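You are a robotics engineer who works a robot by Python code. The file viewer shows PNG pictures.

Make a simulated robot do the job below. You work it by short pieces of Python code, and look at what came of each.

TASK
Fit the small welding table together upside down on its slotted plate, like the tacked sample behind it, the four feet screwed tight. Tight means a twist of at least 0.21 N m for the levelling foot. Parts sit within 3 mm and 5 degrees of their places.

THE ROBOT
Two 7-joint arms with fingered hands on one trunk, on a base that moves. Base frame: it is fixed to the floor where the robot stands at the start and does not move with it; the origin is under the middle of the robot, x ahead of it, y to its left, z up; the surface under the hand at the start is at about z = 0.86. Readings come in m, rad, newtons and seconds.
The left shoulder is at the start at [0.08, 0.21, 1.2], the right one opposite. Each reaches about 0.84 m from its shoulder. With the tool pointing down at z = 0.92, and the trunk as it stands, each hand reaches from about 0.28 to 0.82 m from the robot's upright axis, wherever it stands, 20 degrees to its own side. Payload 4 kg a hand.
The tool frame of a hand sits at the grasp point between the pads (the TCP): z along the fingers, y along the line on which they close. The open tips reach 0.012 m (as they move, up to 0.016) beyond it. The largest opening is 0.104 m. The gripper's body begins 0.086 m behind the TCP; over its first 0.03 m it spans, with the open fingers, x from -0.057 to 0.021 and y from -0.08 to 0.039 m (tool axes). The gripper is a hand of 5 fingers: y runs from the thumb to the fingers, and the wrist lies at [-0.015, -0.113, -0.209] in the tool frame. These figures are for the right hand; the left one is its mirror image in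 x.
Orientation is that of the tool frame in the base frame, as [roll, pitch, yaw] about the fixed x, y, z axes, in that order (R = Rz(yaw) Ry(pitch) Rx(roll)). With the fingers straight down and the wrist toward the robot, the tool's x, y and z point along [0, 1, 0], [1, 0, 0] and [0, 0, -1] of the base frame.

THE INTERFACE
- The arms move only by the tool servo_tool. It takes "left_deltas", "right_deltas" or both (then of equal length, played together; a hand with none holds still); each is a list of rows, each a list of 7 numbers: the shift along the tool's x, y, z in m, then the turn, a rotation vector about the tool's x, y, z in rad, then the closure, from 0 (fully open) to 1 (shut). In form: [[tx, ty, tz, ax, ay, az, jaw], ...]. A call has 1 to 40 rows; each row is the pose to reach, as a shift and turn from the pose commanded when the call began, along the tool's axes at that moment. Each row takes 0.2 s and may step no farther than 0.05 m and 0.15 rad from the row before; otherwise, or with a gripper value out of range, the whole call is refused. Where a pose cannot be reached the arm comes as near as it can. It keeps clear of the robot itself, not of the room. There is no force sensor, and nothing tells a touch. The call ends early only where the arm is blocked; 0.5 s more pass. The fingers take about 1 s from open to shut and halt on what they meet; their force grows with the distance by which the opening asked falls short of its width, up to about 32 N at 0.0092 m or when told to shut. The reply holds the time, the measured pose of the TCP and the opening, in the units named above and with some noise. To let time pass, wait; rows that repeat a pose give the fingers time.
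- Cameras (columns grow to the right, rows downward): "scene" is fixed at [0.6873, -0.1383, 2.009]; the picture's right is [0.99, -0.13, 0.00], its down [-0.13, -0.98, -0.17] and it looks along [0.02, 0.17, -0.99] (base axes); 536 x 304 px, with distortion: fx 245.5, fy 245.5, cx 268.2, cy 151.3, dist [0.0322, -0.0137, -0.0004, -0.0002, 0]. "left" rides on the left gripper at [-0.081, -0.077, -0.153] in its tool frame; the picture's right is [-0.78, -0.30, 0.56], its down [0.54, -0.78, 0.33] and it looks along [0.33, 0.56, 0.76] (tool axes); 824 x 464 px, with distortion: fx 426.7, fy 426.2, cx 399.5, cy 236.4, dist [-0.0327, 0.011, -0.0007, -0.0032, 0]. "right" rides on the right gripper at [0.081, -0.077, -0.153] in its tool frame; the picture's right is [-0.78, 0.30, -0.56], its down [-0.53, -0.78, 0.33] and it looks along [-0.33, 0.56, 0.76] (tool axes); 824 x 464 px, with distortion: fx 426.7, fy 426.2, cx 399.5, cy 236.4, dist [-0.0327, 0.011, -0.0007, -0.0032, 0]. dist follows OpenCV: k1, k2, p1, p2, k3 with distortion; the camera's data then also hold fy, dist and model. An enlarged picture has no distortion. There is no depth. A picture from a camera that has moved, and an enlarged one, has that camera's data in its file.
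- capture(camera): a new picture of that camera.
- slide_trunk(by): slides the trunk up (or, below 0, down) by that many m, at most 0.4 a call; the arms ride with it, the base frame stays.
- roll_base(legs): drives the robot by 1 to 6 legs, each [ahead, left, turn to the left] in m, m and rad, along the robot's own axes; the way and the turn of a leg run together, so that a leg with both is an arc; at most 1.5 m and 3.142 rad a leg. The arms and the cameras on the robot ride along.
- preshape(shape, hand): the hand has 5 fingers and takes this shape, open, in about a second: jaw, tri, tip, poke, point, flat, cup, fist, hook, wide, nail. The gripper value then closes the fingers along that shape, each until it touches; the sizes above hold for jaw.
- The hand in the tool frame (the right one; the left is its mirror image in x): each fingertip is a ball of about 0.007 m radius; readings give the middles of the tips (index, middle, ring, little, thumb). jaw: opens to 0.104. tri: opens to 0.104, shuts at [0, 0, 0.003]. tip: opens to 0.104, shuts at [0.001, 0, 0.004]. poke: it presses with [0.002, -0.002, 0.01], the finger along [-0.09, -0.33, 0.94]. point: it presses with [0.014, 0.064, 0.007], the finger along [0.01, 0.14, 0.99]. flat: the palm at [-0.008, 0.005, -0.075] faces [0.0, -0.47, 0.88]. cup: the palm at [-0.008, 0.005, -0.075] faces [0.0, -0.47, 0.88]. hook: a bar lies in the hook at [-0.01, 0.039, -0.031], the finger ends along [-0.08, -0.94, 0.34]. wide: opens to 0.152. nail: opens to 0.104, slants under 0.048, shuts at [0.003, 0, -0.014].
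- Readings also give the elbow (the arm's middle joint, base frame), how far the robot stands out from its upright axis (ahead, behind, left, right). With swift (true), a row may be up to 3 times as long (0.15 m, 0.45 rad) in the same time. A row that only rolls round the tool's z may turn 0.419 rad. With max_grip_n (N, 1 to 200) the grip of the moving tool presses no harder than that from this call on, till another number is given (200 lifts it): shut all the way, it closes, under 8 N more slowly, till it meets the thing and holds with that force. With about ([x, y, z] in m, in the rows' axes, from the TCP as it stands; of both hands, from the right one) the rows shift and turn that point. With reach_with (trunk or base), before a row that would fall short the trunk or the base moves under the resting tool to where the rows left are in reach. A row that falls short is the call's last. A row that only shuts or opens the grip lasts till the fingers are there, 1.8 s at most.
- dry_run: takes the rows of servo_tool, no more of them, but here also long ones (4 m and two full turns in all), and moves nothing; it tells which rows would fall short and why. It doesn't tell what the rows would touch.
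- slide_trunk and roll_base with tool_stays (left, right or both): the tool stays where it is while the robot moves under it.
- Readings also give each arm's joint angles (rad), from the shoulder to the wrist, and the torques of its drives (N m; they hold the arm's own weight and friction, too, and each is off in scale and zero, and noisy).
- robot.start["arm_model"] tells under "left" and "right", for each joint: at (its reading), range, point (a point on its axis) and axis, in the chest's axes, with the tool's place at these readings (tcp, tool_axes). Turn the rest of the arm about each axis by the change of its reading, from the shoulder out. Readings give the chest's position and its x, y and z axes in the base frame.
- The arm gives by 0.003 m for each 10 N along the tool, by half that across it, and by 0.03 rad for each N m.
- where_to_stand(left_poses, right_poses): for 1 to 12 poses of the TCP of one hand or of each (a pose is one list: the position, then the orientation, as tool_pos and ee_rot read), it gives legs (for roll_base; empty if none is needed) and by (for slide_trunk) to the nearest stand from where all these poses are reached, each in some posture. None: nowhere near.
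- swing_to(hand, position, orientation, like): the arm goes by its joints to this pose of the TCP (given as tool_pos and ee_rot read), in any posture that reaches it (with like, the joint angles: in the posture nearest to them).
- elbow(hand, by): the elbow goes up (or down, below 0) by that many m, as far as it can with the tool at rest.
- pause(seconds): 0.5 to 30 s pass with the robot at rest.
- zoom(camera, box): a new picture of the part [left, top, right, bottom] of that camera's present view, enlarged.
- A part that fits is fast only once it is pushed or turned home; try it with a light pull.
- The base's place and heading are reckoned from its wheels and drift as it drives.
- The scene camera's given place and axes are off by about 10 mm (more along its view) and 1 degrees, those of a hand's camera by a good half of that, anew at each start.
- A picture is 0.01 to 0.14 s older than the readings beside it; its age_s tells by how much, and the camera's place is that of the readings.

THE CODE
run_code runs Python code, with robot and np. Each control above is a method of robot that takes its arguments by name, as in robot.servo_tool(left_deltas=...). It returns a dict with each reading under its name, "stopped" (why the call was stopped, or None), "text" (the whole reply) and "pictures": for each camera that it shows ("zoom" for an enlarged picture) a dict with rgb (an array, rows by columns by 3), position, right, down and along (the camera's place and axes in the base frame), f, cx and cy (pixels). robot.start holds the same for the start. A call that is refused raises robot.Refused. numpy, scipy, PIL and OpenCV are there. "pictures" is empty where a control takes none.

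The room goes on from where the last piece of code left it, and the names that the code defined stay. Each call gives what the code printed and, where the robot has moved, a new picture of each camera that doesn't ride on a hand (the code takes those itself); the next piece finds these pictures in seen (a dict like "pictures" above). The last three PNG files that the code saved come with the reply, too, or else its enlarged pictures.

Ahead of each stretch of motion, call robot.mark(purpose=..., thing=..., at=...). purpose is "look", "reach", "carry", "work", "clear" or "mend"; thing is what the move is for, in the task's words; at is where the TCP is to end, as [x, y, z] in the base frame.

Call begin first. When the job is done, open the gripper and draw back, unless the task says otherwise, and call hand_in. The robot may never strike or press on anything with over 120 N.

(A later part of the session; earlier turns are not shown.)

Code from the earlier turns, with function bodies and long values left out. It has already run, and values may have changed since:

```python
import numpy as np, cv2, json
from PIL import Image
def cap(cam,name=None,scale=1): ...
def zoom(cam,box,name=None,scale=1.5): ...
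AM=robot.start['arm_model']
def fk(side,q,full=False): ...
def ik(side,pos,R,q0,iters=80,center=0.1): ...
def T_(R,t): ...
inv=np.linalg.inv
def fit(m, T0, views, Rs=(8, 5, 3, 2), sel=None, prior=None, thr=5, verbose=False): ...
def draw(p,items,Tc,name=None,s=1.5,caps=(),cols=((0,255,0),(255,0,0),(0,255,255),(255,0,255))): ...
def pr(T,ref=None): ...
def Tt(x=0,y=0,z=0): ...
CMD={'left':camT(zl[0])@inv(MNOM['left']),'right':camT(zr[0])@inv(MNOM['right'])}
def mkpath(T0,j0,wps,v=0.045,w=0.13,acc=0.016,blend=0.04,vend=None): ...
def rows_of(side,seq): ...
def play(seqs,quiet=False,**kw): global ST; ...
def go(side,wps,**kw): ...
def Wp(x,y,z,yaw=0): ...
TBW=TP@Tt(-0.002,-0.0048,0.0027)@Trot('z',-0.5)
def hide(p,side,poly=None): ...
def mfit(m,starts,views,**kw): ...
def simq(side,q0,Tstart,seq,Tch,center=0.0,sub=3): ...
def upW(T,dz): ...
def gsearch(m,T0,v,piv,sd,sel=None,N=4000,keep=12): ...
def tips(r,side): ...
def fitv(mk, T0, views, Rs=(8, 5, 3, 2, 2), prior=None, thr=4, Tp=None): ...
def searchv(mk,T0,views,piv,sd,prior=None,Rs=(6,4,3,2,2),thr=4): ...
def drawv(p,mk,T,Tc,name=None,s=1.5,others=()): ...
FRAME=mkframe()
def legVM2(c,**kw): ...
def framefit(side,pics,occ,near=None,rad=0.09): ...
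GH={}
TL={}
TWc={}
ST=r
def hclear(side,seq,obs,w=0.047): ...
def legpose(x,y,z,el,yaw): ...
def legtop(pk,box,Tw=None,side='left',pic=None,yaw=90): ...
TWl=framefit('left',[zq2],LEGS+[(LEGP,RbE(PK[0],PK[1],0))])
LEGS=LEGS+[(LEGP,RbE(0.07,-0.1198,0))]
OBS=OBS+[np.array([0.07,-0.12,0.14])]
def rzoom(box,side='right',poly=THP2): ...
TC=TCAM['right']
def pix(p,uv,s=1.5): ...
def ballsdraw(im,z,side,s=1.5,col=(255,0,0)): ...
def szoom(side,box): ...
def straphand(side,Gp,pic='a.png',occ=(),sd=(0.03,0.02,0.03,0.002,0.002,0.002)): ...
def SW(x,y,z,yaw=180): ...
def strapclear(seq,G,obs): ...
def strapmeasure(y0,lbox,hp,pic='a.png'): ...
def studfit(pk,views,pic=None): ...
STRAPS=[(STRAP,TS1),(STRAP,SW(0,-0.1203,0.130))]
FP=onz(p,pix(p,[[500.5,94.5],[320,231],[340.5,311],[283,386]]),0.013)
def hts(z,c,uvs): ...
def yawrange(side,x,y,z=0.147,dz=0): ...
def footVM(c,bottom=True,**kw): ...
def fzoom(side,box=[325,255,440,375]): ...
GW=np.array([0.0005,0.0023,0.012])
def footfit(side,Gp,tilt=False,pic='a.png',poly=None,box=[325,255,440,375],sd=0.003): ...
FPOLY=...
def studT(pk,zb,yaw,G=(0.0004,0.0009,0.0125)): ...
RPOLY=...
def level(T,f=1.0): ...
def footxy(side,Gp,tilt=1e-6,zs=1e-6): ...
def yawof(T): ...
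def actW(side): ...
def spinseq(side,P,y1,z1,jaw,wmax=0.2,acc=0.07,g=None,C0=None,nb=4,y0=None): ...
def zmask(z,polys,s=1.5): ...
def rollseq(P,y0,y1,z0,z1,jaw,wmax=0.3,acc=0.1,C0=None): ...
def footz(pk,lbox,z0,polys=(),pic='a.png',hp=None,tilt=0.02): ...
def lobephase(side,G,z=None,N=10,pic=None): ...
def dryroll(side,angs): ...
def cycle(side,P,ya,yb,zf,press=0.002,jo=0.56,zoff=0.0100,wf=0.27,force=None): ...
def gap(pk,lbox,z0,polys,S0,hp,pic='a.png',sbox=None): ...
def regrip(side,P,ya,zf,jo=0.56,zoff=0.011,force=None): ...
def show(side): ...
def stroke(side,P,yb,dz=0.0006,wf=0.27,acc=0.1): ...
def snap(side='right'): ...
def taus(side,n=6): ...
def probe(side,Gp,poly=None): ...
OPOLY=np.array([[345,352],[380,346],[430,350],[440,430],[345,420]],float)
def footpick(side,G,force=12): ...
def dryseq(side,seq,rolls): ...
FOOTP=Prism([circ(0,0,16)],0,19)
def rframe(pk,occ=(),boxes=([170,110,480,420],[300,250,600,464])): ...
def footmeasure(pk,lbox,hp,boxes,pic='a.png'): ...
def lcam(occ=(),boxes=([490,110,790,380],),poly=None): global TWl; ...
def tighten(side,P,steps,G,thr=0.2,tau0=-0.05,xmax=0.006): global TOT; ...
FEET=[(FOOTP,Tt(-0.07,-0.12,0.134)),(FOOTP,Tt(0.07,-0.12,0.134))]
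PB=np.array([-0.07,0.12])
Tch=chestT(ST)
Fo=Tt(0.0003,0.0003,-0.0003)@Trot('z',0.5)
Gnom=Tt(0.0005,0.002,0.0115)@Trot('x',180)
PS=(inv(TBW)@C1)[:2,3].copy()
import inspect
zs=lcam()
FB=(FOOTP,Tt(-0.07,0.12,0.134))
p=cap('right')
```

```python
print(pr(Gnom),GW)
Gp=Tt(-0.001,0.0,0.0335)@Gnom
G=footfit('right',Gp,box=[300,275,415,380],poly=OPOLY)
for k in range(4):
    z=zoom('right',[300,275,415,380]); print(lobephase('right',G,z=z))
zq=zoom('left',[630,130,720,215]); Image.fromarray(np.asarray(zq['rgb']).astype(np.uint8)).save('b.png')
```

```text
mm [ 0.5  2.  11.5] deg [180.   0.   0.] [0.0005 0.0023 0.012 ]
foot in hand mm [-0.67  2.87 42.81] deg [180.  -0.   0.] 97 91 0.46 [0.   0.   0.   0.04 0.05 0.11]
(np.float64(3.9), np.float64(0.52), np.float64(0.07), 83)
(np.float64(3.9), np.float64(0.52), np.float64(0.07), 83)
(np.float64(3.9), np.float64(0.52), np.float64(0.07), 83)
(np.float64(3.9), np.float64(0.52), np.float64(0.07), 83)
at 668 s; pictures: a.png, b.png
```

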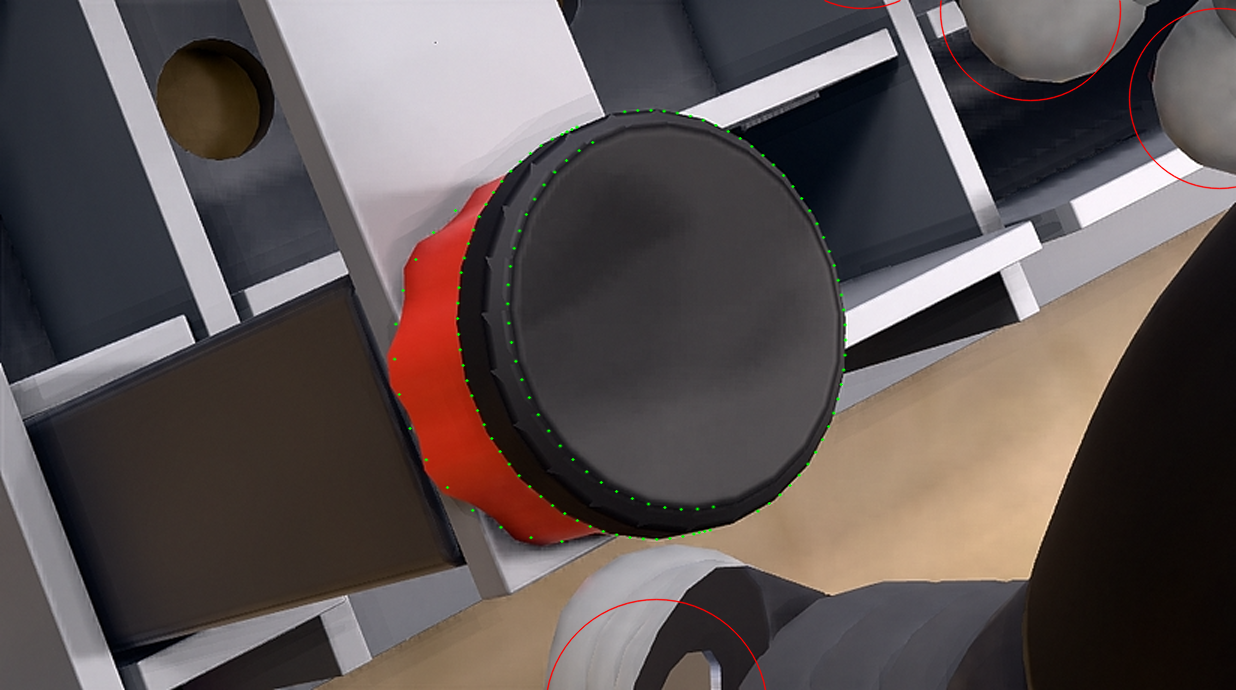

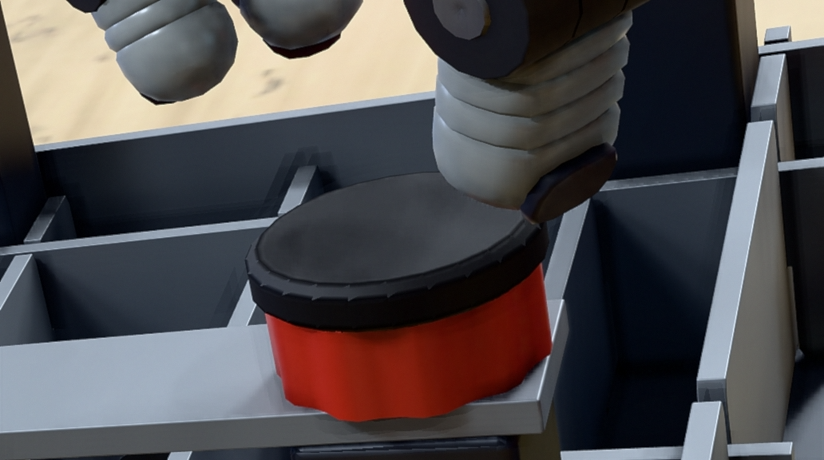

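```python
Wf=actW('right')@G; print('foot W (vision)',pr(Wf)); print(PS,PB)
Pv=(actW('right')@Tt(*(G[:3,3]-GW)))[:3,3]; print(Pv)
P=np.array([Pv[0],Pv[1]])
Tg=TBW@Wp(P[0],P[1],0.1445,-20)
sq=go('right',[(Tg,0.6)],v=0.014,acc=0.007,vend=0.004); print(len(sq))
print(robot.dry_run(right_deltas=rows_of('right',sq))['text'][:100])
robot.mark(purpose='mend',thing='levelling foot',at=[float(v) for v in Tg[:3,3]])
r=play({'right':sq}); 
G=footfit('right',Gnom,poly=OPOLY); print(lobephase('right',G)); show('right')
```

```text
foot W (vision) mm [-68.19 119.11 135.89] deg [-0.03  0.17 41.03]
[-0.0714  0.1216] [-0.07  0.12]
[-0.0701  0.1205  0.1479]
7
every row is in reach
right fingertips at the last pose, as now bent (base frame): [[0.924, 0.098, 1
t 669.4 right rows 7 err mm [-0.99  0.78 -0.3 ] deg [-0.26 -0.11  0.1 ] open 0.0419 elbowW [-0.446 -0.002  0.374] q [-1.531, 0.766, 1.203, 1.098, -1.272, -1.096, 1.072] chest 1.4592
foot in hand mm [-0.14  1.46 11.49] deg [180.  -0.  -0.] 120 102 0.58 [0.   0.   0.   0.06 0.06 0.12]
(np.float64(31.7), np.float64(0.48), np.float64(0.07), 83)
t 669.4 yaw -20 err mm [-0.99  0.78 -0.3 ] deg [-0.26 -0.11  0.1 ] q [-1.53  0.77  1.2   1.1  -1.27 -1.1   1.07] tau [2.52, 10.68, -2.52, 5.82, -0.52, 0.28, -0.07] tips y [28.4, 27.5, 28.3, 31.6, -28.2] None
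at 669 s; pictures: scene, a.png
```

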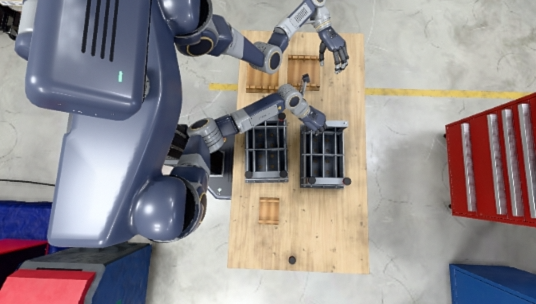

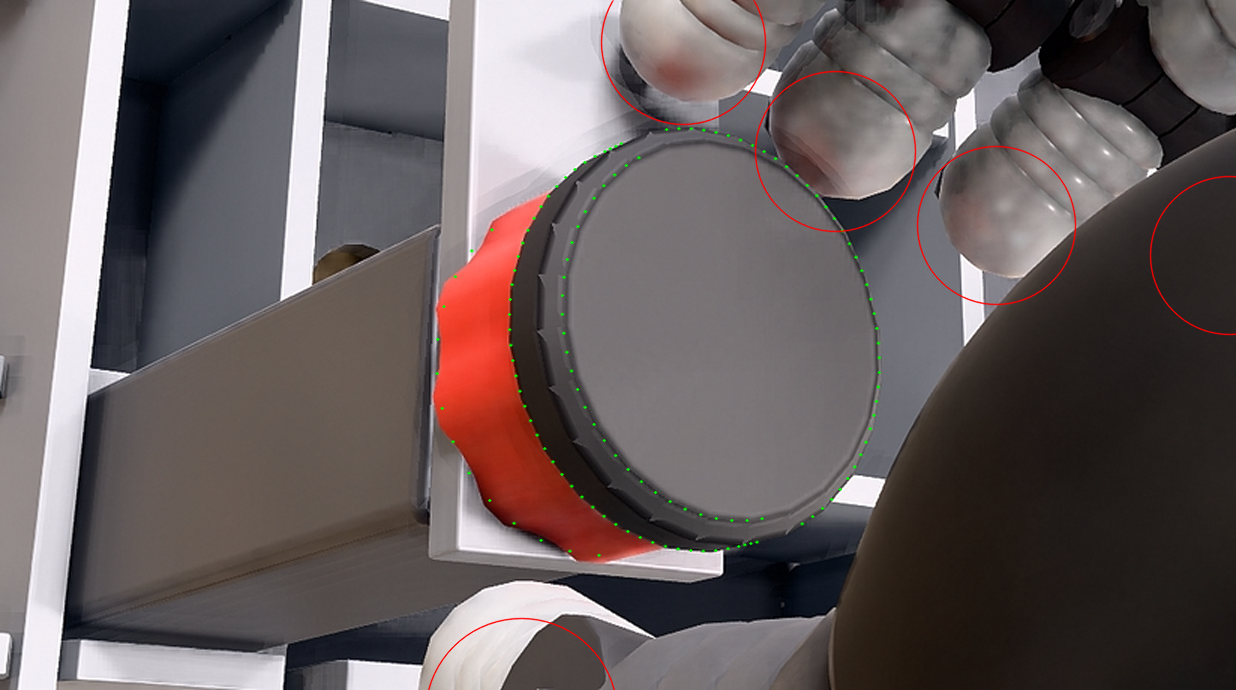

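```python
robot.mark(purpose='work',thing='levelling foot',at=[float(v) for v in CMD['right'][:3,3]])
r=play({'right':[(CMD['right'],1)]},quiet=True,max_grip_n=32); show('right'); print(tips(r,'right'))
G,i1=probe('right',G)
G=tighten('right',P,[12],G,thr=0.22,xmax=0.0035)
```

```text
t 670.7 yaw -20 err mm [-1.    0.56 -0.6 ] deg [-0.38 -0.11  0.21] q [-1.53  0.77  1.2   1.1  -1.27 -1.1   1.08] tau [2.56, 10.44, -2.64, 5.42, -0.65, 0.25, -0.06] tips y [18.0, 16.8, 11.2, 13.6, -20.0] None
[[5.9, 18.0, 5.6], [-11.3, 16.8, 3.7], [-26.7, 11.2, 1.5], [-43.0, 13.6, -11.7], [-0.3, -20.0, 3.1]]
   foot [-0.1  1.1 10.7] 90 0.53 lobe [33.9, 0.33, 0.38, 64.0]
TOT 1579 t 671.8 yaw -32 err mm [ 1.66  1.16 -0.94] deg [-0.61  0.29 -0.21] q [-1.47  0.82  1.17  0.98 -1.38 -1.2   1.32] tau [3.57, 12.45, -2.8, 5.66, -0.95, -0.27, 0.05] tips y [16.8, 17.6, 10.5, 13.1, -19.3] None
   thumb [-3.8, -19.3, 2.4]
   foot [-2.2  3.1 11. ] 94 0.43 lobe [18.5, 0.29, 0.48, 70.0]
at 672 s; pictures: scene, a.png
```

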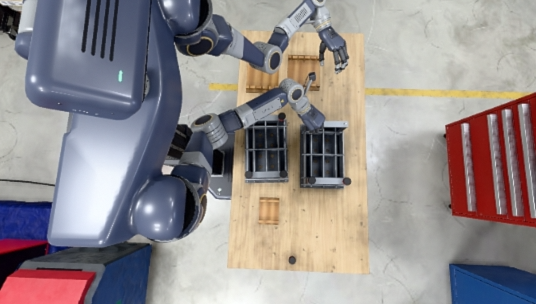

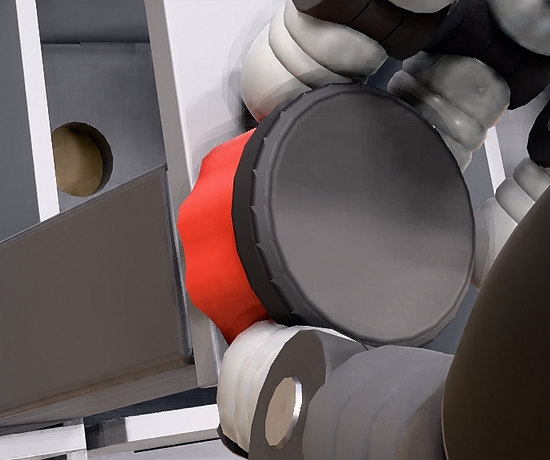

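```python
FEET.append(FB) if len(FEET)==2 else None
print(ST['stands out'],ST['robot x, y, heading'],ST['trunk travel left (down, up)'],ST['chest position'],pr(TBW))
z=zoom('scene',[130,20,390,290],'a.png',1.2)
```

```text
[0.575, 0.27, 0.573, 0.287] [0.4359, 0.0725, -0.172] [-0.835, 0.005] [0.4378, 0.0731, 1.4592] mm [941.22 -23.09 867.2 ] deg [  0.    0.  -10.2]
at 672 s; pictures: a.png
```

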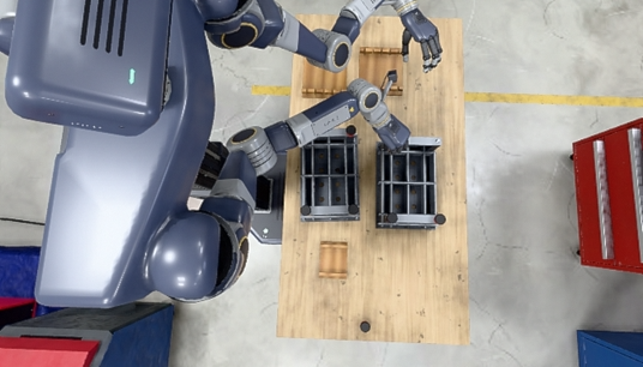

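```python
print(pr(inv(TBW)@Tch)); print(np.round(np.array(AM['right']['range']),2))
PAx=np.array([0.0685,0.122])
def rng(side,P,q0,dz=0,dx=0,dy=0,y0=20,z=0.15):
    Tc2=TBW@Tt(dx,dy,dz)@inv(TBW)@Tch; lo,hi=np.array(AM[side]['range']).T; res=[]
    Ts=TBW@Wp(P[0],P[1],z,y0); Tk=inv(Tc2)@Ts; q,e,el,mg=ik(side,Tk[:3,3],Tk[:3,:3],np.array(q0),iters=80)
    if e>0.001: return None
    q=simq(side,q,Ts,[(Ts,1)]*15,Tc2,center=0.1)[-1][0]
    for sg in (-1,1):
        seq=[(TBW@Wp(P[0],P[1],z,y0+sg*a),1) for a in range(5,200,5)]; out=simq(side,q,Ts,seq,Tc2,center=0.1); last=y0; ql=q
        for (T,_),(qq,_) in zip(seq,out):
            p,Rc=fk(side,qq)[:2]; Tk=inv(Tc2)@T
            if np.linalg.norm(p-Tk[:3,3])>0.001 or min((qq-lo).min(),(hi-qq).min())<0.03: break
            last=y0+sg*(5+5*[id(s[0]) for s in seq].index(id(T))); ql=qq
        res.append((last,np.round(ql,2)))
    return res
q0=ST['right_joint angles']
for dz in (0,-0.03,-0.06,-0.1): print(dz,rng('right',PAx,q0,dz))
for dy in (0.06,0.12,0.18,0.24): print('dy',dy,rng('right',PAx,q0,0,0,dy))
print('B',rng('right',PB,q0))
print('left',rng('left',PAx,ST['left_joint angles'],y0=-20))
```

```text
mm [-511.96    4.81  592.8 ] deg [-0.07  0.15  0.57]
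[[-1.87  1.87]
 [-1.15  2.16]
 [-2.57  2.57]
 [ 0.03  2.57]
 [-2.86  2.86]
 [-2.01  2.01]
 [-3.    3.  ]]
0 [(-30, array([-0.77,  1.05,  0.23,  0.24, -0.89, -1.15,  1.49])), (85, array([-0.4 ,  1.13,  0.21,  0.09,  0.48, -1.  , -1.41]))]
-0.03 [(-40, array([-0.77,  1.18,  0.25,  0.09, -0.92, -1.26,  1.66])), (90, array([-0.4 ,  1.15,  0.18,  0.14,  0.49, -1.12, -1.44]))]
-0.06 [(-45, array([-0.77,  1.23,  0.3 ,  0.1 , -0.96, -1.35,  1.7 ])), (95, array([-0.39,  1.2 ,  0.17,  0.15,  0.49, -1.22, -1.48]))]
-0.1 [(-50, array([-0.78,  1.29,  0.38,  0.12, -1.02, -1.46,  1.71])), (100, array([-0.39,  1.26,  0.19,  0.17,  0.47, -1.34, -1.5 ]))]
dy 0.06 [(-50, array([-0.73,  1.04,  0.34,  0.26, -0.97, -1.32,  1.71])), (95, array([-0.28,  1.12,  0.12,  0.11,  0.58, -1.18, -1.64]))]
dy 0.12 [(-70, array([-0.64,  1.08,  0.46,  0.2 , -1.06, -1.44,  1.92])), (100, array([-0.18,  1.07,  0.05,  0.19,  0.63, -1.32, -1.76]))]
dy 0.18 [(-85, array([-0.56,  1.07,  0.59,  0.24, -1.14, -1.52,  2.03])), (105, array([-0.07,  1.09, -0.01,  0.15,  0.65, -1.42, -1.91]))]
dy 0.24 [(-100, array([-0.43,  1.09,  0.69,  0.19, -1.2 , -1.58,  2.16])), (105, array([ 0.05,  1.08, -0.06,  0.18,  0.67, -1.49, -1.99]))]
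B [(-80, array([-0.95,  1.07,  0.32,  0.2 , -0.77, -1.7 ,  2.33])), (150, array([-0.48,  1.11, -0.64,  0.15,  1.17, -1.56, -2.14]))]
left [(-105, array([ 0.02,  1.12, -0.13,  0.09,  0.75, -1.45, -2.  ])), (95, array([-0.48,  1.06,  0.61,  0.25, -1.14, -1.56,  2.07]))]
at 672 s; pictures: none, as the robot has not moved
```

```python
print(FP, ST['left_joint angles'], OBS[:4])
def chestT(r):
    A=np.array(r['chest axes']); return T_(A.T,r['chest position'])
print(pr(Tch),pr(chestT(ST)))
Tc0=chestT(ST); Tc1=upW(Tc0,-0.08)
C0=CMD['right']; fx,fy=FP[3][:2]
wps=[(upW(C0,0.045),0.56),(TBW@Wp(0.0,-0.12,0.215,-5),0.56),(TBW@Wp(0.0,-0.30,0.19,10),0.58),(TBW@Wp(fx,fy,0.13,15),0.58)]
sq=mkpath(C0,0.56,wps)
out=simq('right',ST['right_joint angles'],C0,sq,Tc0,center=0.1)
for (T,j),(q,Pj) in list(zip(sq,out))[::3]+[(sq[-1],out[-1])]: print(np.round((inv(TBW)@T)[:3,3],3),np.round(q,2),'elbow',np.round(Pj[3],3))
print(hclear('right',sq,list(OBS[:4])+[np.array([x,y,0.14]) for x in(-0.07,0.07) for y in(-0.12,0.12)]))
# back with low trunk
S0=TBW@Wp(fx,fy,0.05,15)
wb=[(TBW@Wp(fx+0.03,fy+0.02,0.13,15),1),(TBW@Wp(0.03,-0.28,0.215,25),1),(TBW@Wp(0.068,0.06,0.205,60),1),(TBW@Wp(0.0685,0.122,0.17,70),1)]
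sb=mkpath(S0,1,wb); ob=simq('right',out[-1][0],S0,sb,Tc1,center=0.1)
for (T,j),(q,Pj) in list(zip(sb,ob))[::3]+[(sb[-1],ob[-1])]: print(np.round((inv(TBW)@T)[:3,3],3),np.round(q,2),'elbow',np.round(Pj[3],3))
ol=simq('left',ST['left_joint angles'],upW(CMD['left'],-0.08),[(upW(CMD['left'],-0.08+0.01*k),0) for k in range(1,9)],Tc1,center=0.1); print('left',np.round(ol[-1][0],2),np.round(ol[-1][1][3],3))
```

```text
[[-0.0061 -0.299   0.013 ]
 [-0.1084 -0.3781  0.013 ]
 [-0.0961 -0.4211  0.013 ]
 [-0.1277 -0.4626  0.013 ]] [0.435, 0.698, 0.707, 0.801, 0.709, -1.894, -1.616] [array([-0.3216, -0.1077,  0.14  ]), array([-0.3352,  0.1319,  0.14  ]), array([-0.1818, -0.0998,  0.14  ]), array([-0.1954,  0.1399,  0.14  ])]
mm [ 438.2   72.3 1460. ] deg [-0.07  0.15 -9.63] mm [ 437.8   73.1 1459.2] deg [-0.1   0.12 -9.64]
[-0.07   0.121  0.153] [-1.45  0.82  1.11  0.99 -1.34 -1.24  1.3 ] elbow [-0.428  0.008  0.38 ]
[-0.051  0.054  0.196] [-1.45  0.66  1.04  1.36 -1.06 -1.29  0.91] elbow [-0.431 -0.029  0.348]
[-0.015 -0.067  0.209] [-1.18  0.41  0.97  1.64 -0.57 -1.26  0.35] elbow [-0.409 -0.097  0.313]
[ 0.    -0.191  0.205] [-0.75  0.33  0.95  1.7  -0.11 -1.26 -0.26] elbow [-0.383 -0.134  0.304]
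[-0.012 -0.311  0.185] [-0.28  0.38  0.93  1.57  0.17 -1.36 -0.86] elbow [-0.341 -0.161  0.31 ]
[-0.085 -0.408  0.15 ] [ 0.09  0.34  0.92  1.48  0.34 -1.47 -1.23] elbow [-0.346 -0.196  0.305]
[-0.128 -0.463  0.13 ] [ 0.4   0.37  0.82  1.36  0.37 -1.53 -1.45] elbow [-0.34  -0.227  0.308]
[-0.128 -0.463  0.13 ] [ 0.4   0.37  0.82  1.36  0.37 -1.53 -1.45] elbow [-0.34  -0.227  0.308]
[0.026 0.028 0.027 0.034 0.066 0.051 0.044 0.048 0.048 0.057 0.084 0.118 0.154 0.19  0.214 0.241 0.266 0.283 0.29 ]
[-0.125 -0.46   0.059] [ 0.41  0.36  0.78  1.38  0.39 -1.54 -1.41] elbow [-0.343 -0.228  0.227]
[-0.079 -0.419  0.142] [ 0.36  0.42  0.61  1.57  0.37 -1.68 -1.14] elbow [-0.329 -0.231  0.232]
[-0.004 -0.323  0.192] [ 0.21  0.51  0.4   1.59  0.33 -1.68 -0.87] elbow [-0.304 -0.223  0.242]
[ 0.038 -0.207  0.213] [ 0.06  0.58  0.21  1.54  0.34 -1.64 -0.71] elbow [-0.286 -0.208  0.251]
[ 0.053 -0.076  0.209] [-0.1   0.64  0.03  1.41  0.39 -1.55 -0.63] elbow [-0.27  -0.187  0.261]
[0.067 0.055 0.202] [-0.25  0.82 -0.12  1.09  0.48 -1.39 -0.63] elbow [-0.234 -0.154  0.294]
[0.069 0.122 0.17 ] [-0.34  0.94 -0.19  0.77  0.6  -1.23 -0.79] elbow [-0.216 -0.129  0.32 ]
[0.069 0.122 0.17 ] [-0.34  0.94 -0.19  0.77  0.6  -1.23 -0.79] elbow [-0.216 -0.129  0.32 ]
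left [ 0.62  0.66  0.19  1.02  1.13 -1.87 -1.28] [-0.3    0.312  0.263]
at 672 s; pictures: none, as the robot has not moved
```

```python
C0=CMD['right']; fx,fy=FP[3][:2]
wps=[(upW(C0,0.05),0.56),(TBW@Wp(-0.01,-0.12,0.21,-5),0.56),(TBW@Wp(-0.02,-0.30,0.17,10),0.58),(TBW@Wp(fx,fy,0.085,15),0.58),(TBW@Wp(fx,fy,0.05,15),0.58)]
sq=[(C0,0.56)]+mkpath(C0,0.56,wps,vend=0.01)
out=simq('right',ST['right_joint angles'],C0,sq,Tc0,center=0.1)
for (T,j),(q,Pj) in list(zip(sq,out))[::3]+[(sq[-1],out[-1])]: print(np.round((inv(TBW)@T)[:3,3],3),np.round(q,2),'elbow',np.round(Pj[3],3))
print(hclear('right',sq,list(OBS[:4])+[np.array([x,y,0.14]) for x in(-0.07,0.07) for y in(-0.12,0.12)]))
txt=robot.dry_run(right_deltas=rows_of('right',sq))['text']; print(txt[:100]); assert txt.startswith('every')
robot.mark(purpose='reach',thing='levelling foot',at=[float(v) for v in sq[-1][0][:3,3]])
r=play({'right':sq})
G=footfit('right',Tt(0,0,0.043)@Gnom,box=[300,275,415,380],poly=OPOLY)
```

```text
[-0.07   0.121  0.144] [-1.44  0.81  1.11  0.96 -1.34 -1.23  1.33] elbow [-0.427  0.006  0.378]
[-0.064  0.096  0.196] [-1.45  0.74  0.99  1.21 -1.17 -1.35  1.11] elbow [-0.429 -0.009  0.364]
[-0.032 -0.032  0.204] [-1.29  0.43  0.96  1.61 -0.69 -1.29  0.55] elbow [-0.419 -0.091  0.314]
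[-0.012 -0.16   0.201] [-0.88  0.26  0.92  1.73 -0.18 -1.24 -0.06] elbow [-0.404 -0.143  0.3  ]
[-0.022 -0.288  0.171] [-0.4   0.28  0.95  1.61  0.19 -1.29 -0.75] elbow [-0.373 -0.161  0.301]
[-0.081 -0.393  0.122] [ 0.01  0.28  0.95  1.44  0.37 -1.36 -1.22] elbow [-0.362 -0.189  0.301]
[-0.128 -0.462  0.071] [ 0.4   0.36  0.87  1.17  0.38 -1.37 -1.56] elbow [-0.341 -0.227  0.307]
[-0.128 -0.463  0.05 ] [ 0.47  0.35  0.8   1.09  0.41 -1.31 -1.59] elbow [-0.347 -0.232  0.306]
[0.026 0.026 0.029 0.031 0.037 0.069 0.048 0.042 0.043 0.037 0.055 0.093 0.135 0.169 0.197 0.22  0.245 0.266 0.271 0.268 0.267]
every row is in reach
right fingertips at the last pose, as now bent (base frame): [[0.751, -0.451, 
t 678.1 right rows 21 err mm [-1.96  2.25  0.4 ] deg [ 0.03 -0.17  0.32] open 0.0451 elbowW [-0.303 -0.219  0.325] q [0.26, 0.468, 1.223, 1.105, 0.213, -1.354, -1.73] chest 1.4595
Traceback (most recent call last):
  File "code308", line 10, in <module>
    G=footfit('right',Tt(0,0,0.043)@Gnom,box=[300,275,415,380],poly=OPOLY)
  File "code245", line 12, in footfit
    G,info=searchv(footVM,Gp,[dict(pics=[z],T=TCAM[side])],[0,0,0.01],(t,t,1e-5,sd,sd,sd),prior=np.array([t,t,1e-6,1,1,1]),Rs=(10,6,4,3,2))
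           ~~~~~~~^^^^^^^^^^^^^^^^^^^^^^^^^^^^^^^^^^^^^^^^^^^^^^^^^^^^^^^^^^^^^^^^^^^^^^^^^^^^^^^^^^^^^^^^^^^^^^^^^^^^^^^^^^^^^^^^^^^^^^^^^
  File "code156", line 52, in searchv
    for Ts in gsearch(m,T0,views[0],np.array(piv),sd)+[T0]:
              ~~~~~~~^^^^^^^^^^^^^^^^^^^^^^^^^^^^^^^^
  File "code48", line 25, in gsearch
    sd=np.array(sd); xs=rng.normal(size=(N,6))*sd; xs[0]=0
                        ^^^^^^^^^^
AttributeError: 'function' object has no attribute 'normal'
at 678 s; pictures: scene, 1613_zoom.png
```

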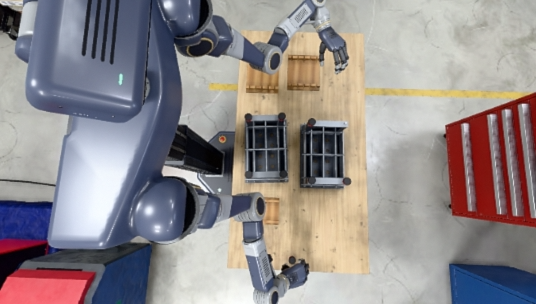

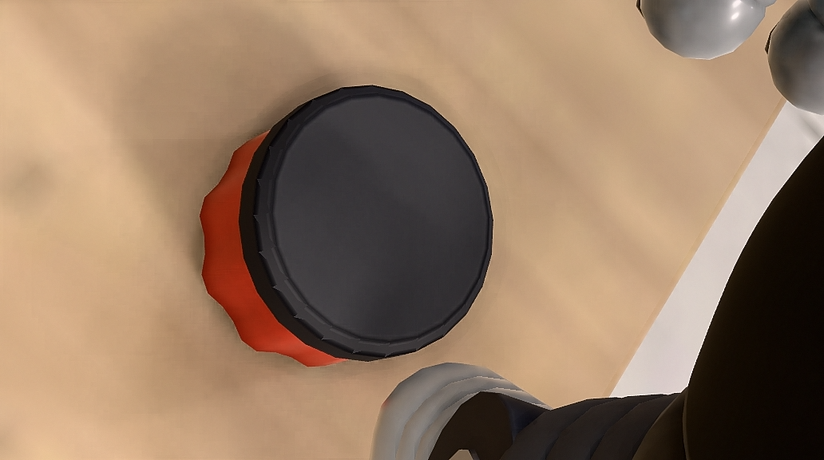

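```python
yawrange=rng; rng=np.random.default_rng(0)
G=footfit('right',Tt(0,0,0.043)@Gnom,box=[300,275,415,380],poly=OPOLY)
print(pr(actW('right')@G))
```

```text
foot in hand mm [ 2.14  2.76 54.52] deg [180.  -0.  -0.] 111 98 0.48 [0.   0.   0.   0.04 0.05 0.11]
mm [-122.91 -461.27   -4.93] deg [  0.03   0.17 104.68]
at 678 s; pictures: a.png
```

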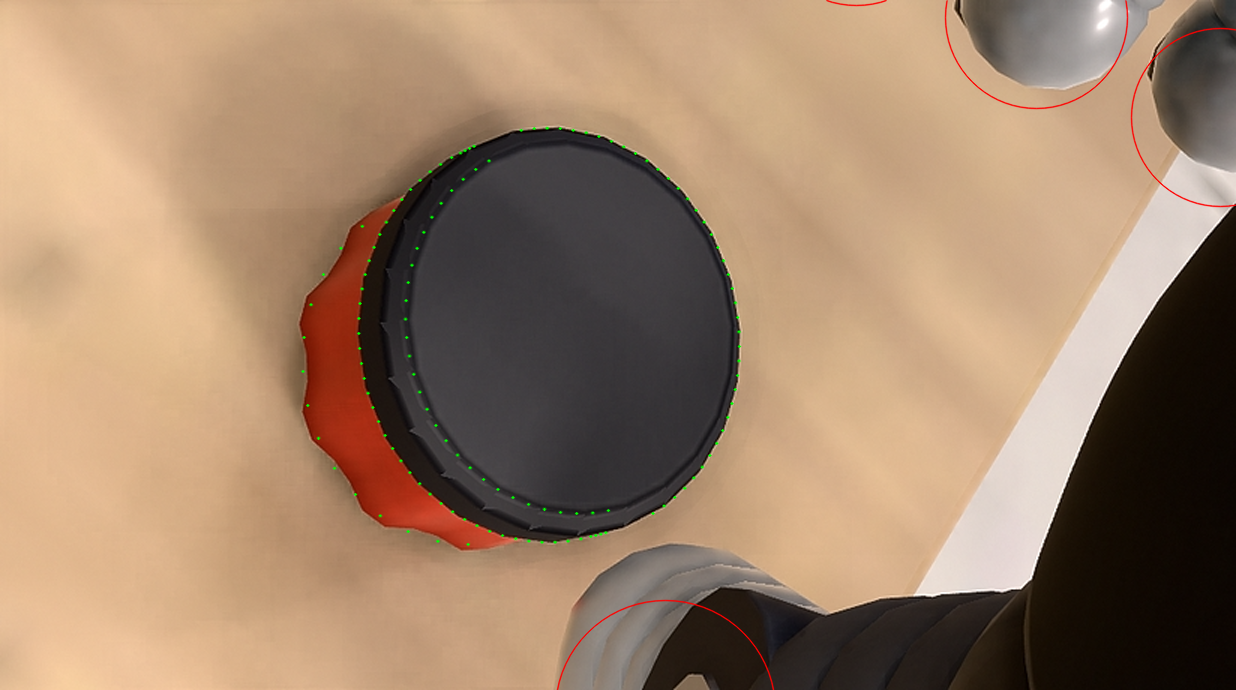

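```python
robot.mark(purpose='reach',thing='levelling foot',at=[float(v) for v in (CMD['right']@Tt(*(G[:3,3]-GW)))[:3,3]])
G=footpick('right',G); GH['right']=G; print(tips(ST,'right'))
```

```text
t 679.6 right rows 6 err mm [-1.58  1.56 -1.02] deg [ 0.03 -0.06  0.32] open 0.0451 elbowW [-0.303 -0.229  0.32 ] q [0.346, 0.473, 1.201, 0.929, 0.215, -1.23, -1.813] chest 1.4595
foot in hand mm [-0.08  1.54 12.56] deg [180.  -0.   0.] 110 96 0.49 [0.   0.   0.   0.05 0.05 0.09]
off [-0.6 -0.8  0.6]
[[5.1, 20.3, 3.7], [-10.8, 17.7, 4.3], [-27.3, 13.0, 0.7], [-43.6, 13.9, -13.2], [0.0, -19.0, 1.9]]
t 682.4 yaw 15 err mm [-0.29  1.66 -0.22] deg [ 0.03 -0.17  0.32] q [ 0.28  0.46  1.2   1.06  0.23 -1.31 -1.74] tau [3.02, 9.0, -1.07, 5.44, 0.96, -0.39, -0.03] tips y [18.8, 17.7, 11.6, 13.9, -19.0] None
foot in hand mm [-0.18  2.6  11.  ] deg [-178.18   -0.73   -0.01] 102 87 0.44 [1.85 2.06 0.03 0.08 0.08 0.12]
[[6.1, 18.8, 3.5], [-10.8, 17.7, 4.3], [-27.4, 11.6, 1.4], [-43.6, 13.9, -13.2], [0.0, -19.0, 1.9]]
at 682 s; pictures: scene, b.png, a.png
```

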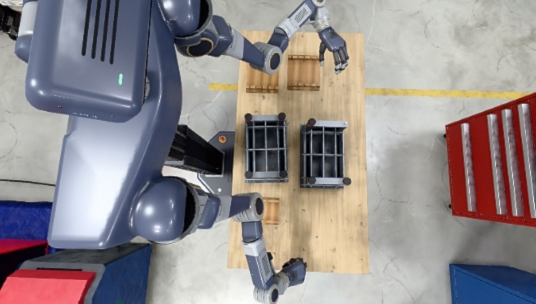

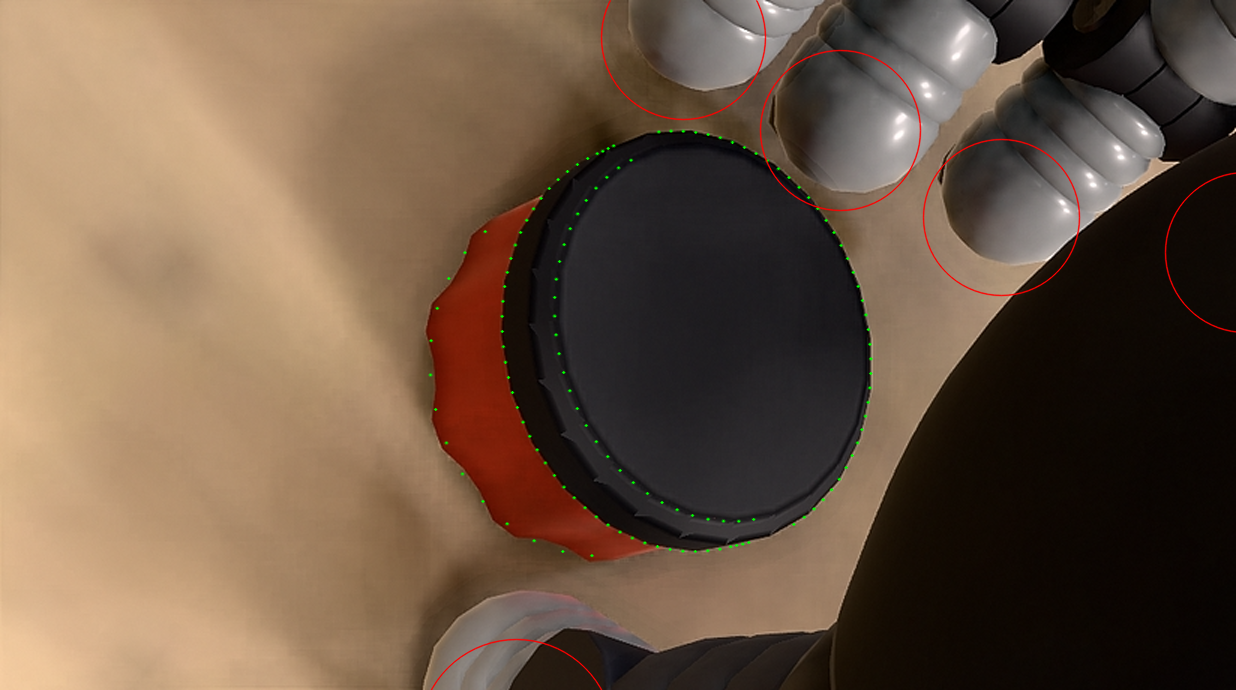

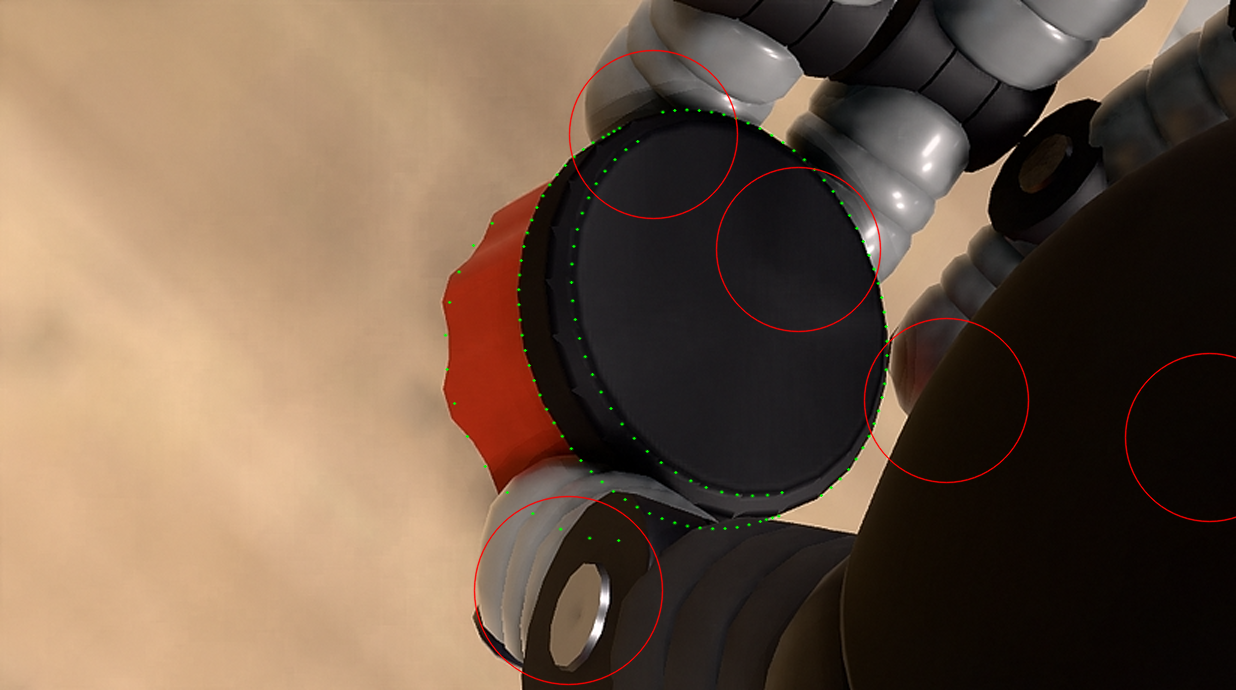

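```python
zs=lcam(); print(pr(TWl))
zq=zoom('left',[460,170,560,290]); 
try: TA=studfit((0.07,0.12),[dict(pics=[zq],T=TWl,occ=STRAPS+[(FRAME,np.eye(4))])])
except Exception as e: print(e)
drawv(zq,legVM2,TA,TWl,'a.png',1.5)
C0=CMD['right']; PAx=np.array([0.0700,0.1202])
Th=studT(PAx,0.155,65,G=(-0.0002,0.0008,0.0135)); print(pr(inv(TBW)@Th))
wb=[(TBW@Wp(-0.10,-0.44,0.11,17),1),(TBW@Wp(0.02,-0.27,0.20,28),1),(TBW@Wp(0.055,-0.10,0.205,45),1),(upW(Th,0.028)@Tt(0,-0.008,0),1),(Th,1)]
sq=mkpath(C0,1,wb,v=0.04,acc=0.012,vend=0.007)
out=simq('right',ST['right_joint angles'],C0,sq,Tc0,center=0.1)
for (T,j),(q,Pj) in list(zip(sq,out))[::3]+[(sq[-1],out[-1])]: print(np.round((inv(TBW)@T)[:3,3],3),np.round(q,2),'elbow',np.round(Pj[3],3))
print(hclear('right',sq,list(OBS[:4])+[np.array([x,y,0.14]) for x,y in ((-0.07,0.12),(0.07,-0.12),(-0.07,-0.12))]))
rolls=[(TBW@Wp(0.0685,0.122,0.15,a),1) for a in (65,20,-25,20,80,20,-30,20,85,20,-35)]
print(len(sq)); print(dryseq('right',sq,rolls))
```

```text
frame mm [-0.31  2.79 -0.12] deg [ 0.31 -0.09  0.35] 3373 3073 0.38 [0.13 0.18 0.07 0.01 0.05 0.03]
mm [-136.24  415.52  307.88] deg [-116.13   24.01 -141.52]
leg mm [ 70.14 119.96  -0.45] deg [ 0.36 -0.58 93.73] 184 177 0.38 stud top [ 71.16 118.54 146.54]
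mm [ 68.73 120.46 168.2 ] deg [180.    0.  155.5]
[-0.125 -0.459  0.044] [ 0.3   0.44  1.13  1.07  0.26 -1.32 -1.7 ] elbow [-0.314 -0.222  0.317]
[-0.092 -0.427  0.113] [ 0.2   0.38  0.94  1.31  0.33 -1.45 -1.44] elbow [-0.331 -0.208  0.31 ]
[-0.031 -0.342  0.162] [ 0.03  0.37  0.74  1.44  0.34 -1.46 -1.16] elbow [-0.338 -0.194  0.308]
[ 0.023 -0.25   0.2  ] [-0.09  0.46  0.56  1.44  0.29 -1.46 -0.97] elbow [-0.319 -0.183  0.316]
[ 0.047 -0.137  0.204] [-0.22  0.51  0.41  1.35  0.3  -1.4  -0.88] elbow [-0.309 -0.168  0.322]
[ 0.059 -0.022  0.202] [-0.34  0.61  0.27  1.16  0.32 -1.31 -0.84] elbow [-0.288 -0.146  0.336]
[0.064 0.085 0.197] [-0.44  0.78  0.16  0.86  0.35 -1.19 -0.85] elbow [-0.257 -0.116  0.366]
[0.068 0.119 0.172] [-0.46  0.87  0.12  0.64  0.4  -1.05 -0.89] elbow [-0.243 -0.105  0.383]
[0.069 0.12  0.168] [-0.46  0.87  0.12  0.62  0.41 -1.03 -0.9 ] elbow [-0.242 -0.105  0.384]
[0.262 0.261 0.26  0.253 0.228 0.205 0.177 0.15  0.118 0.086 0.054 0.038 0.039 0.044 0.038 0.041 0.067 0.103 0.102 0.094 0.09  0.089 0.089]
23
every row is in reach
at 682 s; pictures: scene, a.png
```

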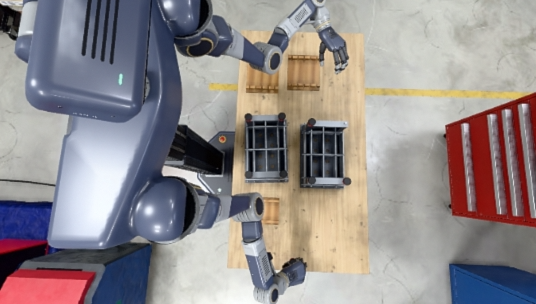

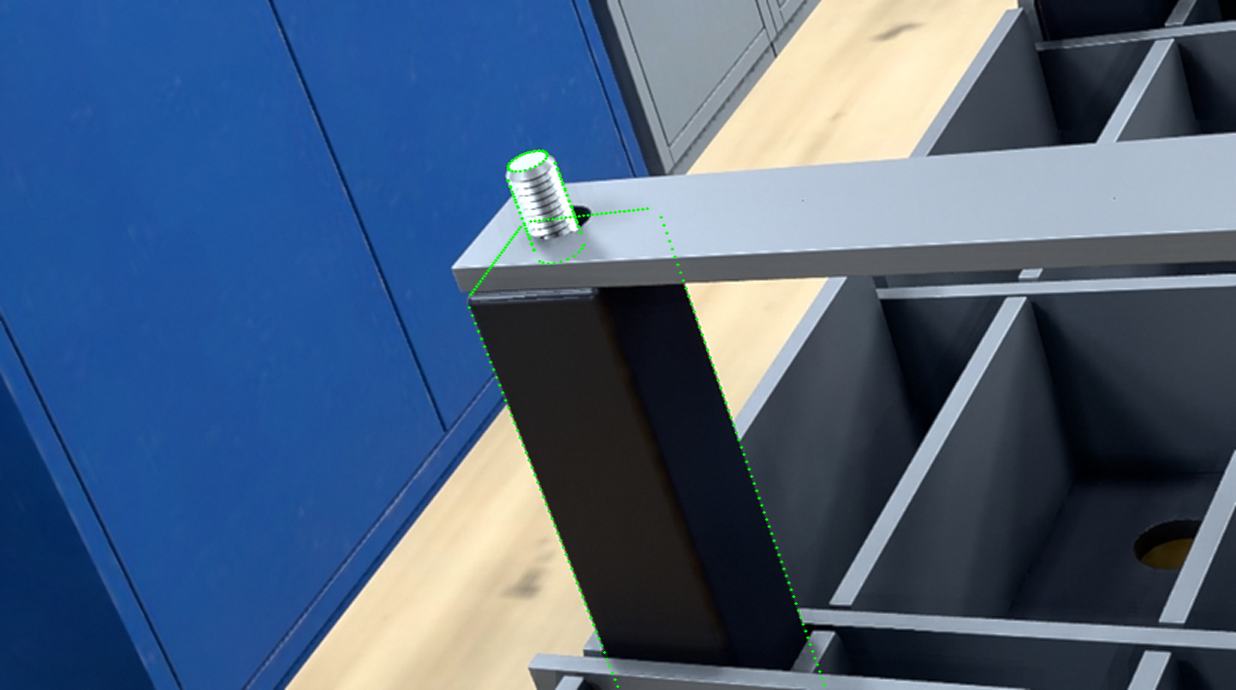

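```python
zqA=zq; TWlA=TWl.copy()
Th1=upW(Th,0.026)
wb=[(TBW@Wp(-0.10,-0.44,0.11,17),1),(TBW@Wp(0.02,-0.27,0.20,28),1),(TBW@Wp(0.055,-0.10,0.205,45),1),(Th1,1)]
sq=mkpath(C0,1,wb,v=0.04,acc=0.012,vend=0.008)
robot.mark(purpose='carry',thing='levelling foot',at=[float(v) for v in Th[:3,3]])
r=play({'right':sq})
G=footfit('right',GH['right'],tilt=True,poly=FPOLY,sd=0.002); GH['right']=G
p=cap('right','b.png'); p2=cap('left','c.png')
```

```text
t 687.3 right rows 22 err mm [-2.04  0.57  0.1 ] deg [-0.26  0.17  0.11] open 0.0229 elbowW [-0.265 -0.045  0.406] q [-0.684, 0.944, 0.773, 0.719, -0.042, -1.147, -1.065] chest 1.4607
foot in hand mm [-0.41  2.76 11.03] deg [-178.29   -0.52   -0.01] 90 83 0.44 [2.31 2.27 0.   0.08 0.09 0.12]
at 687 s; pictures: scene, a.png, b.png, c.png
```

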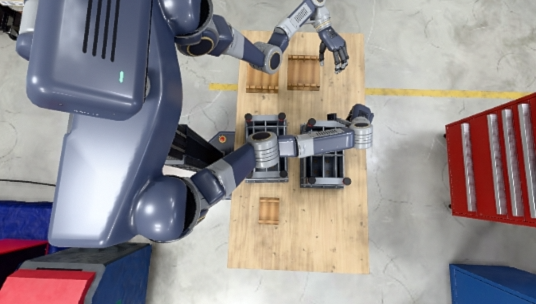

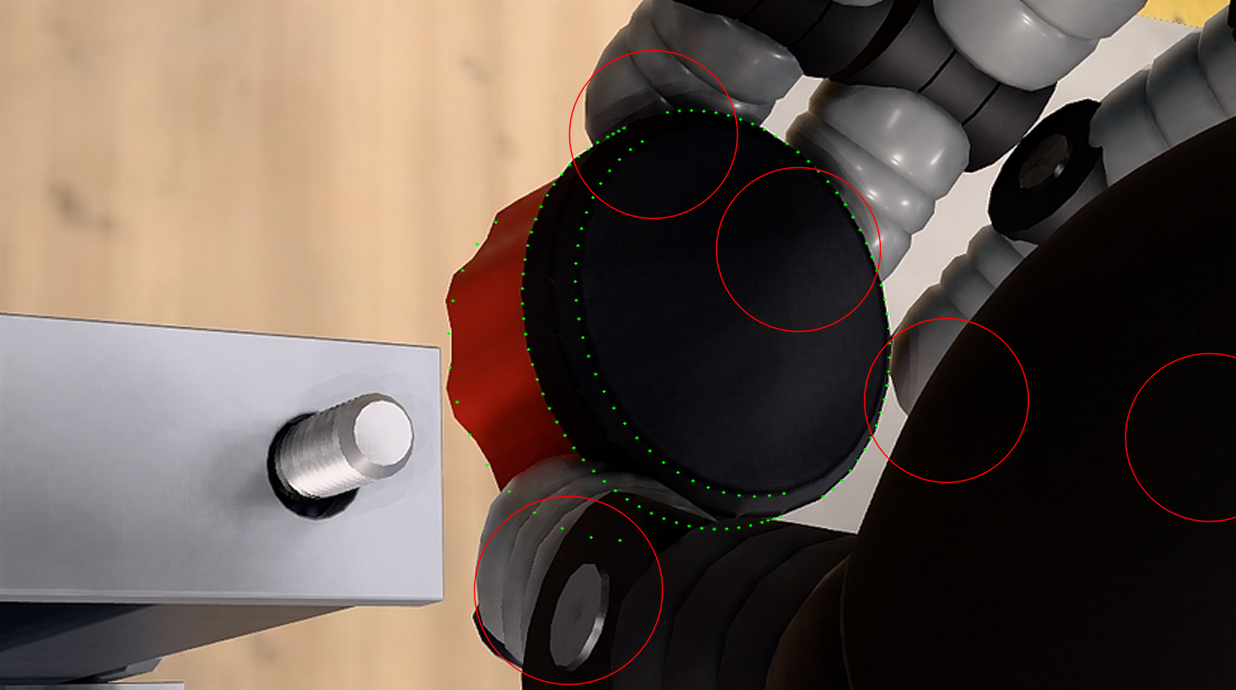

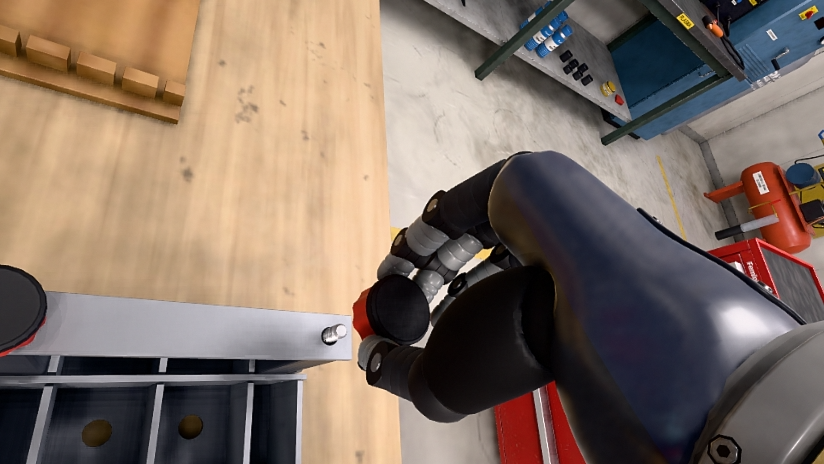

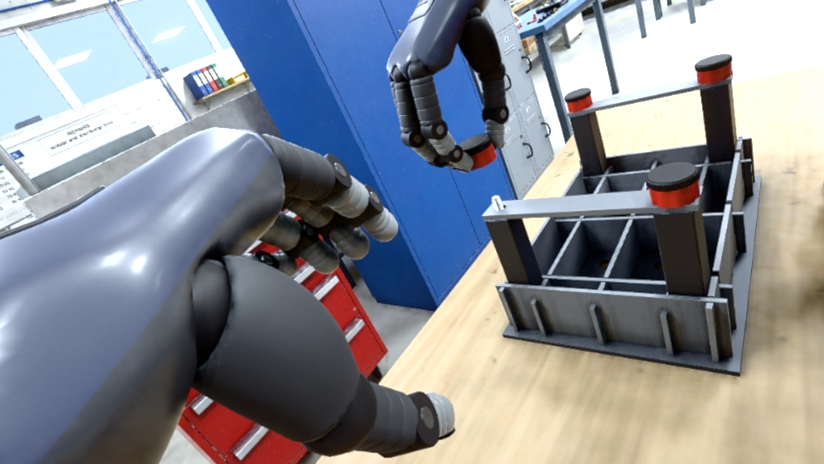

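```python
zs=rframe((0.03,0.08),boxes=([0,270,345,464],[150,300,400,464])); Tw=TWc['right']; lcam()
zr=hide(zoom('right',[280,290,390,400]),'right',RPOLY); zq=zoom('left',[440,130,560,290])
occ=STRAPS+[(FRAME,np.eye(4))]
TA=studfit((0.07,0.12),[dict(pics=[zq],T=TWl,occ=occ),dict(pics=[zr],T=Tw,occ=occ)])
T=Tw@inv(TC)@GH['right']; print('foot',pr(T)); TL['right']=T
im1=drawv(zr,legVM2,TA,Tw,None,1.0); im2=drawv(zq,legVM2,TA,TWl,None,1.0); im3=drawv(zq,footVM,T,TWl,None,1.0)
Image.fromarray(im1).save('a.png'); Image.fromarray(np.hstack([im2[:,200:630],im3[:,200:630]])).resize((1290,696)).save('b.png')
draw(zs[0],[(FRAME,np.eye(4))]+LEGS+STRAPS+FEET,Tw,'c.png',1.3,cols=((0,255,0),)); print('act',pr(actW('right')),'vis',pr(Tw@inv(TC)))
```

```text
frame mm [ 3.4   1.07 -2.64] deg [ 0.14 -0.73  0.64] 1087 1005 0.23 [0.36 0.55 0.08 0.02 0.02 0.05]
frame mm [1.53 2.15 0.85] deg [ 0.24 -0.06  0.46] 3311 3006 0.41 [0.14 0.2  0.08 0.02 0.05 0.03]
leg mm [ 70.54 119.94   0.02] deg [ 0.   -0.17 92.04] 312 235 0.44 stud top [ 70.57 119.51 147.02]
foot mm [ 73.76 119.81 183.84] deg [  1.89  -0.27 154.69]
act mm [ 70.83 120.14 194.1 ] deg [179.74  -0.17 155.39] vis mm [ 72.37 117.46 194.88] deg [-179.82   -0.78  154.68]
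at 687 s; pictures: a.png, b.png, c.png
```

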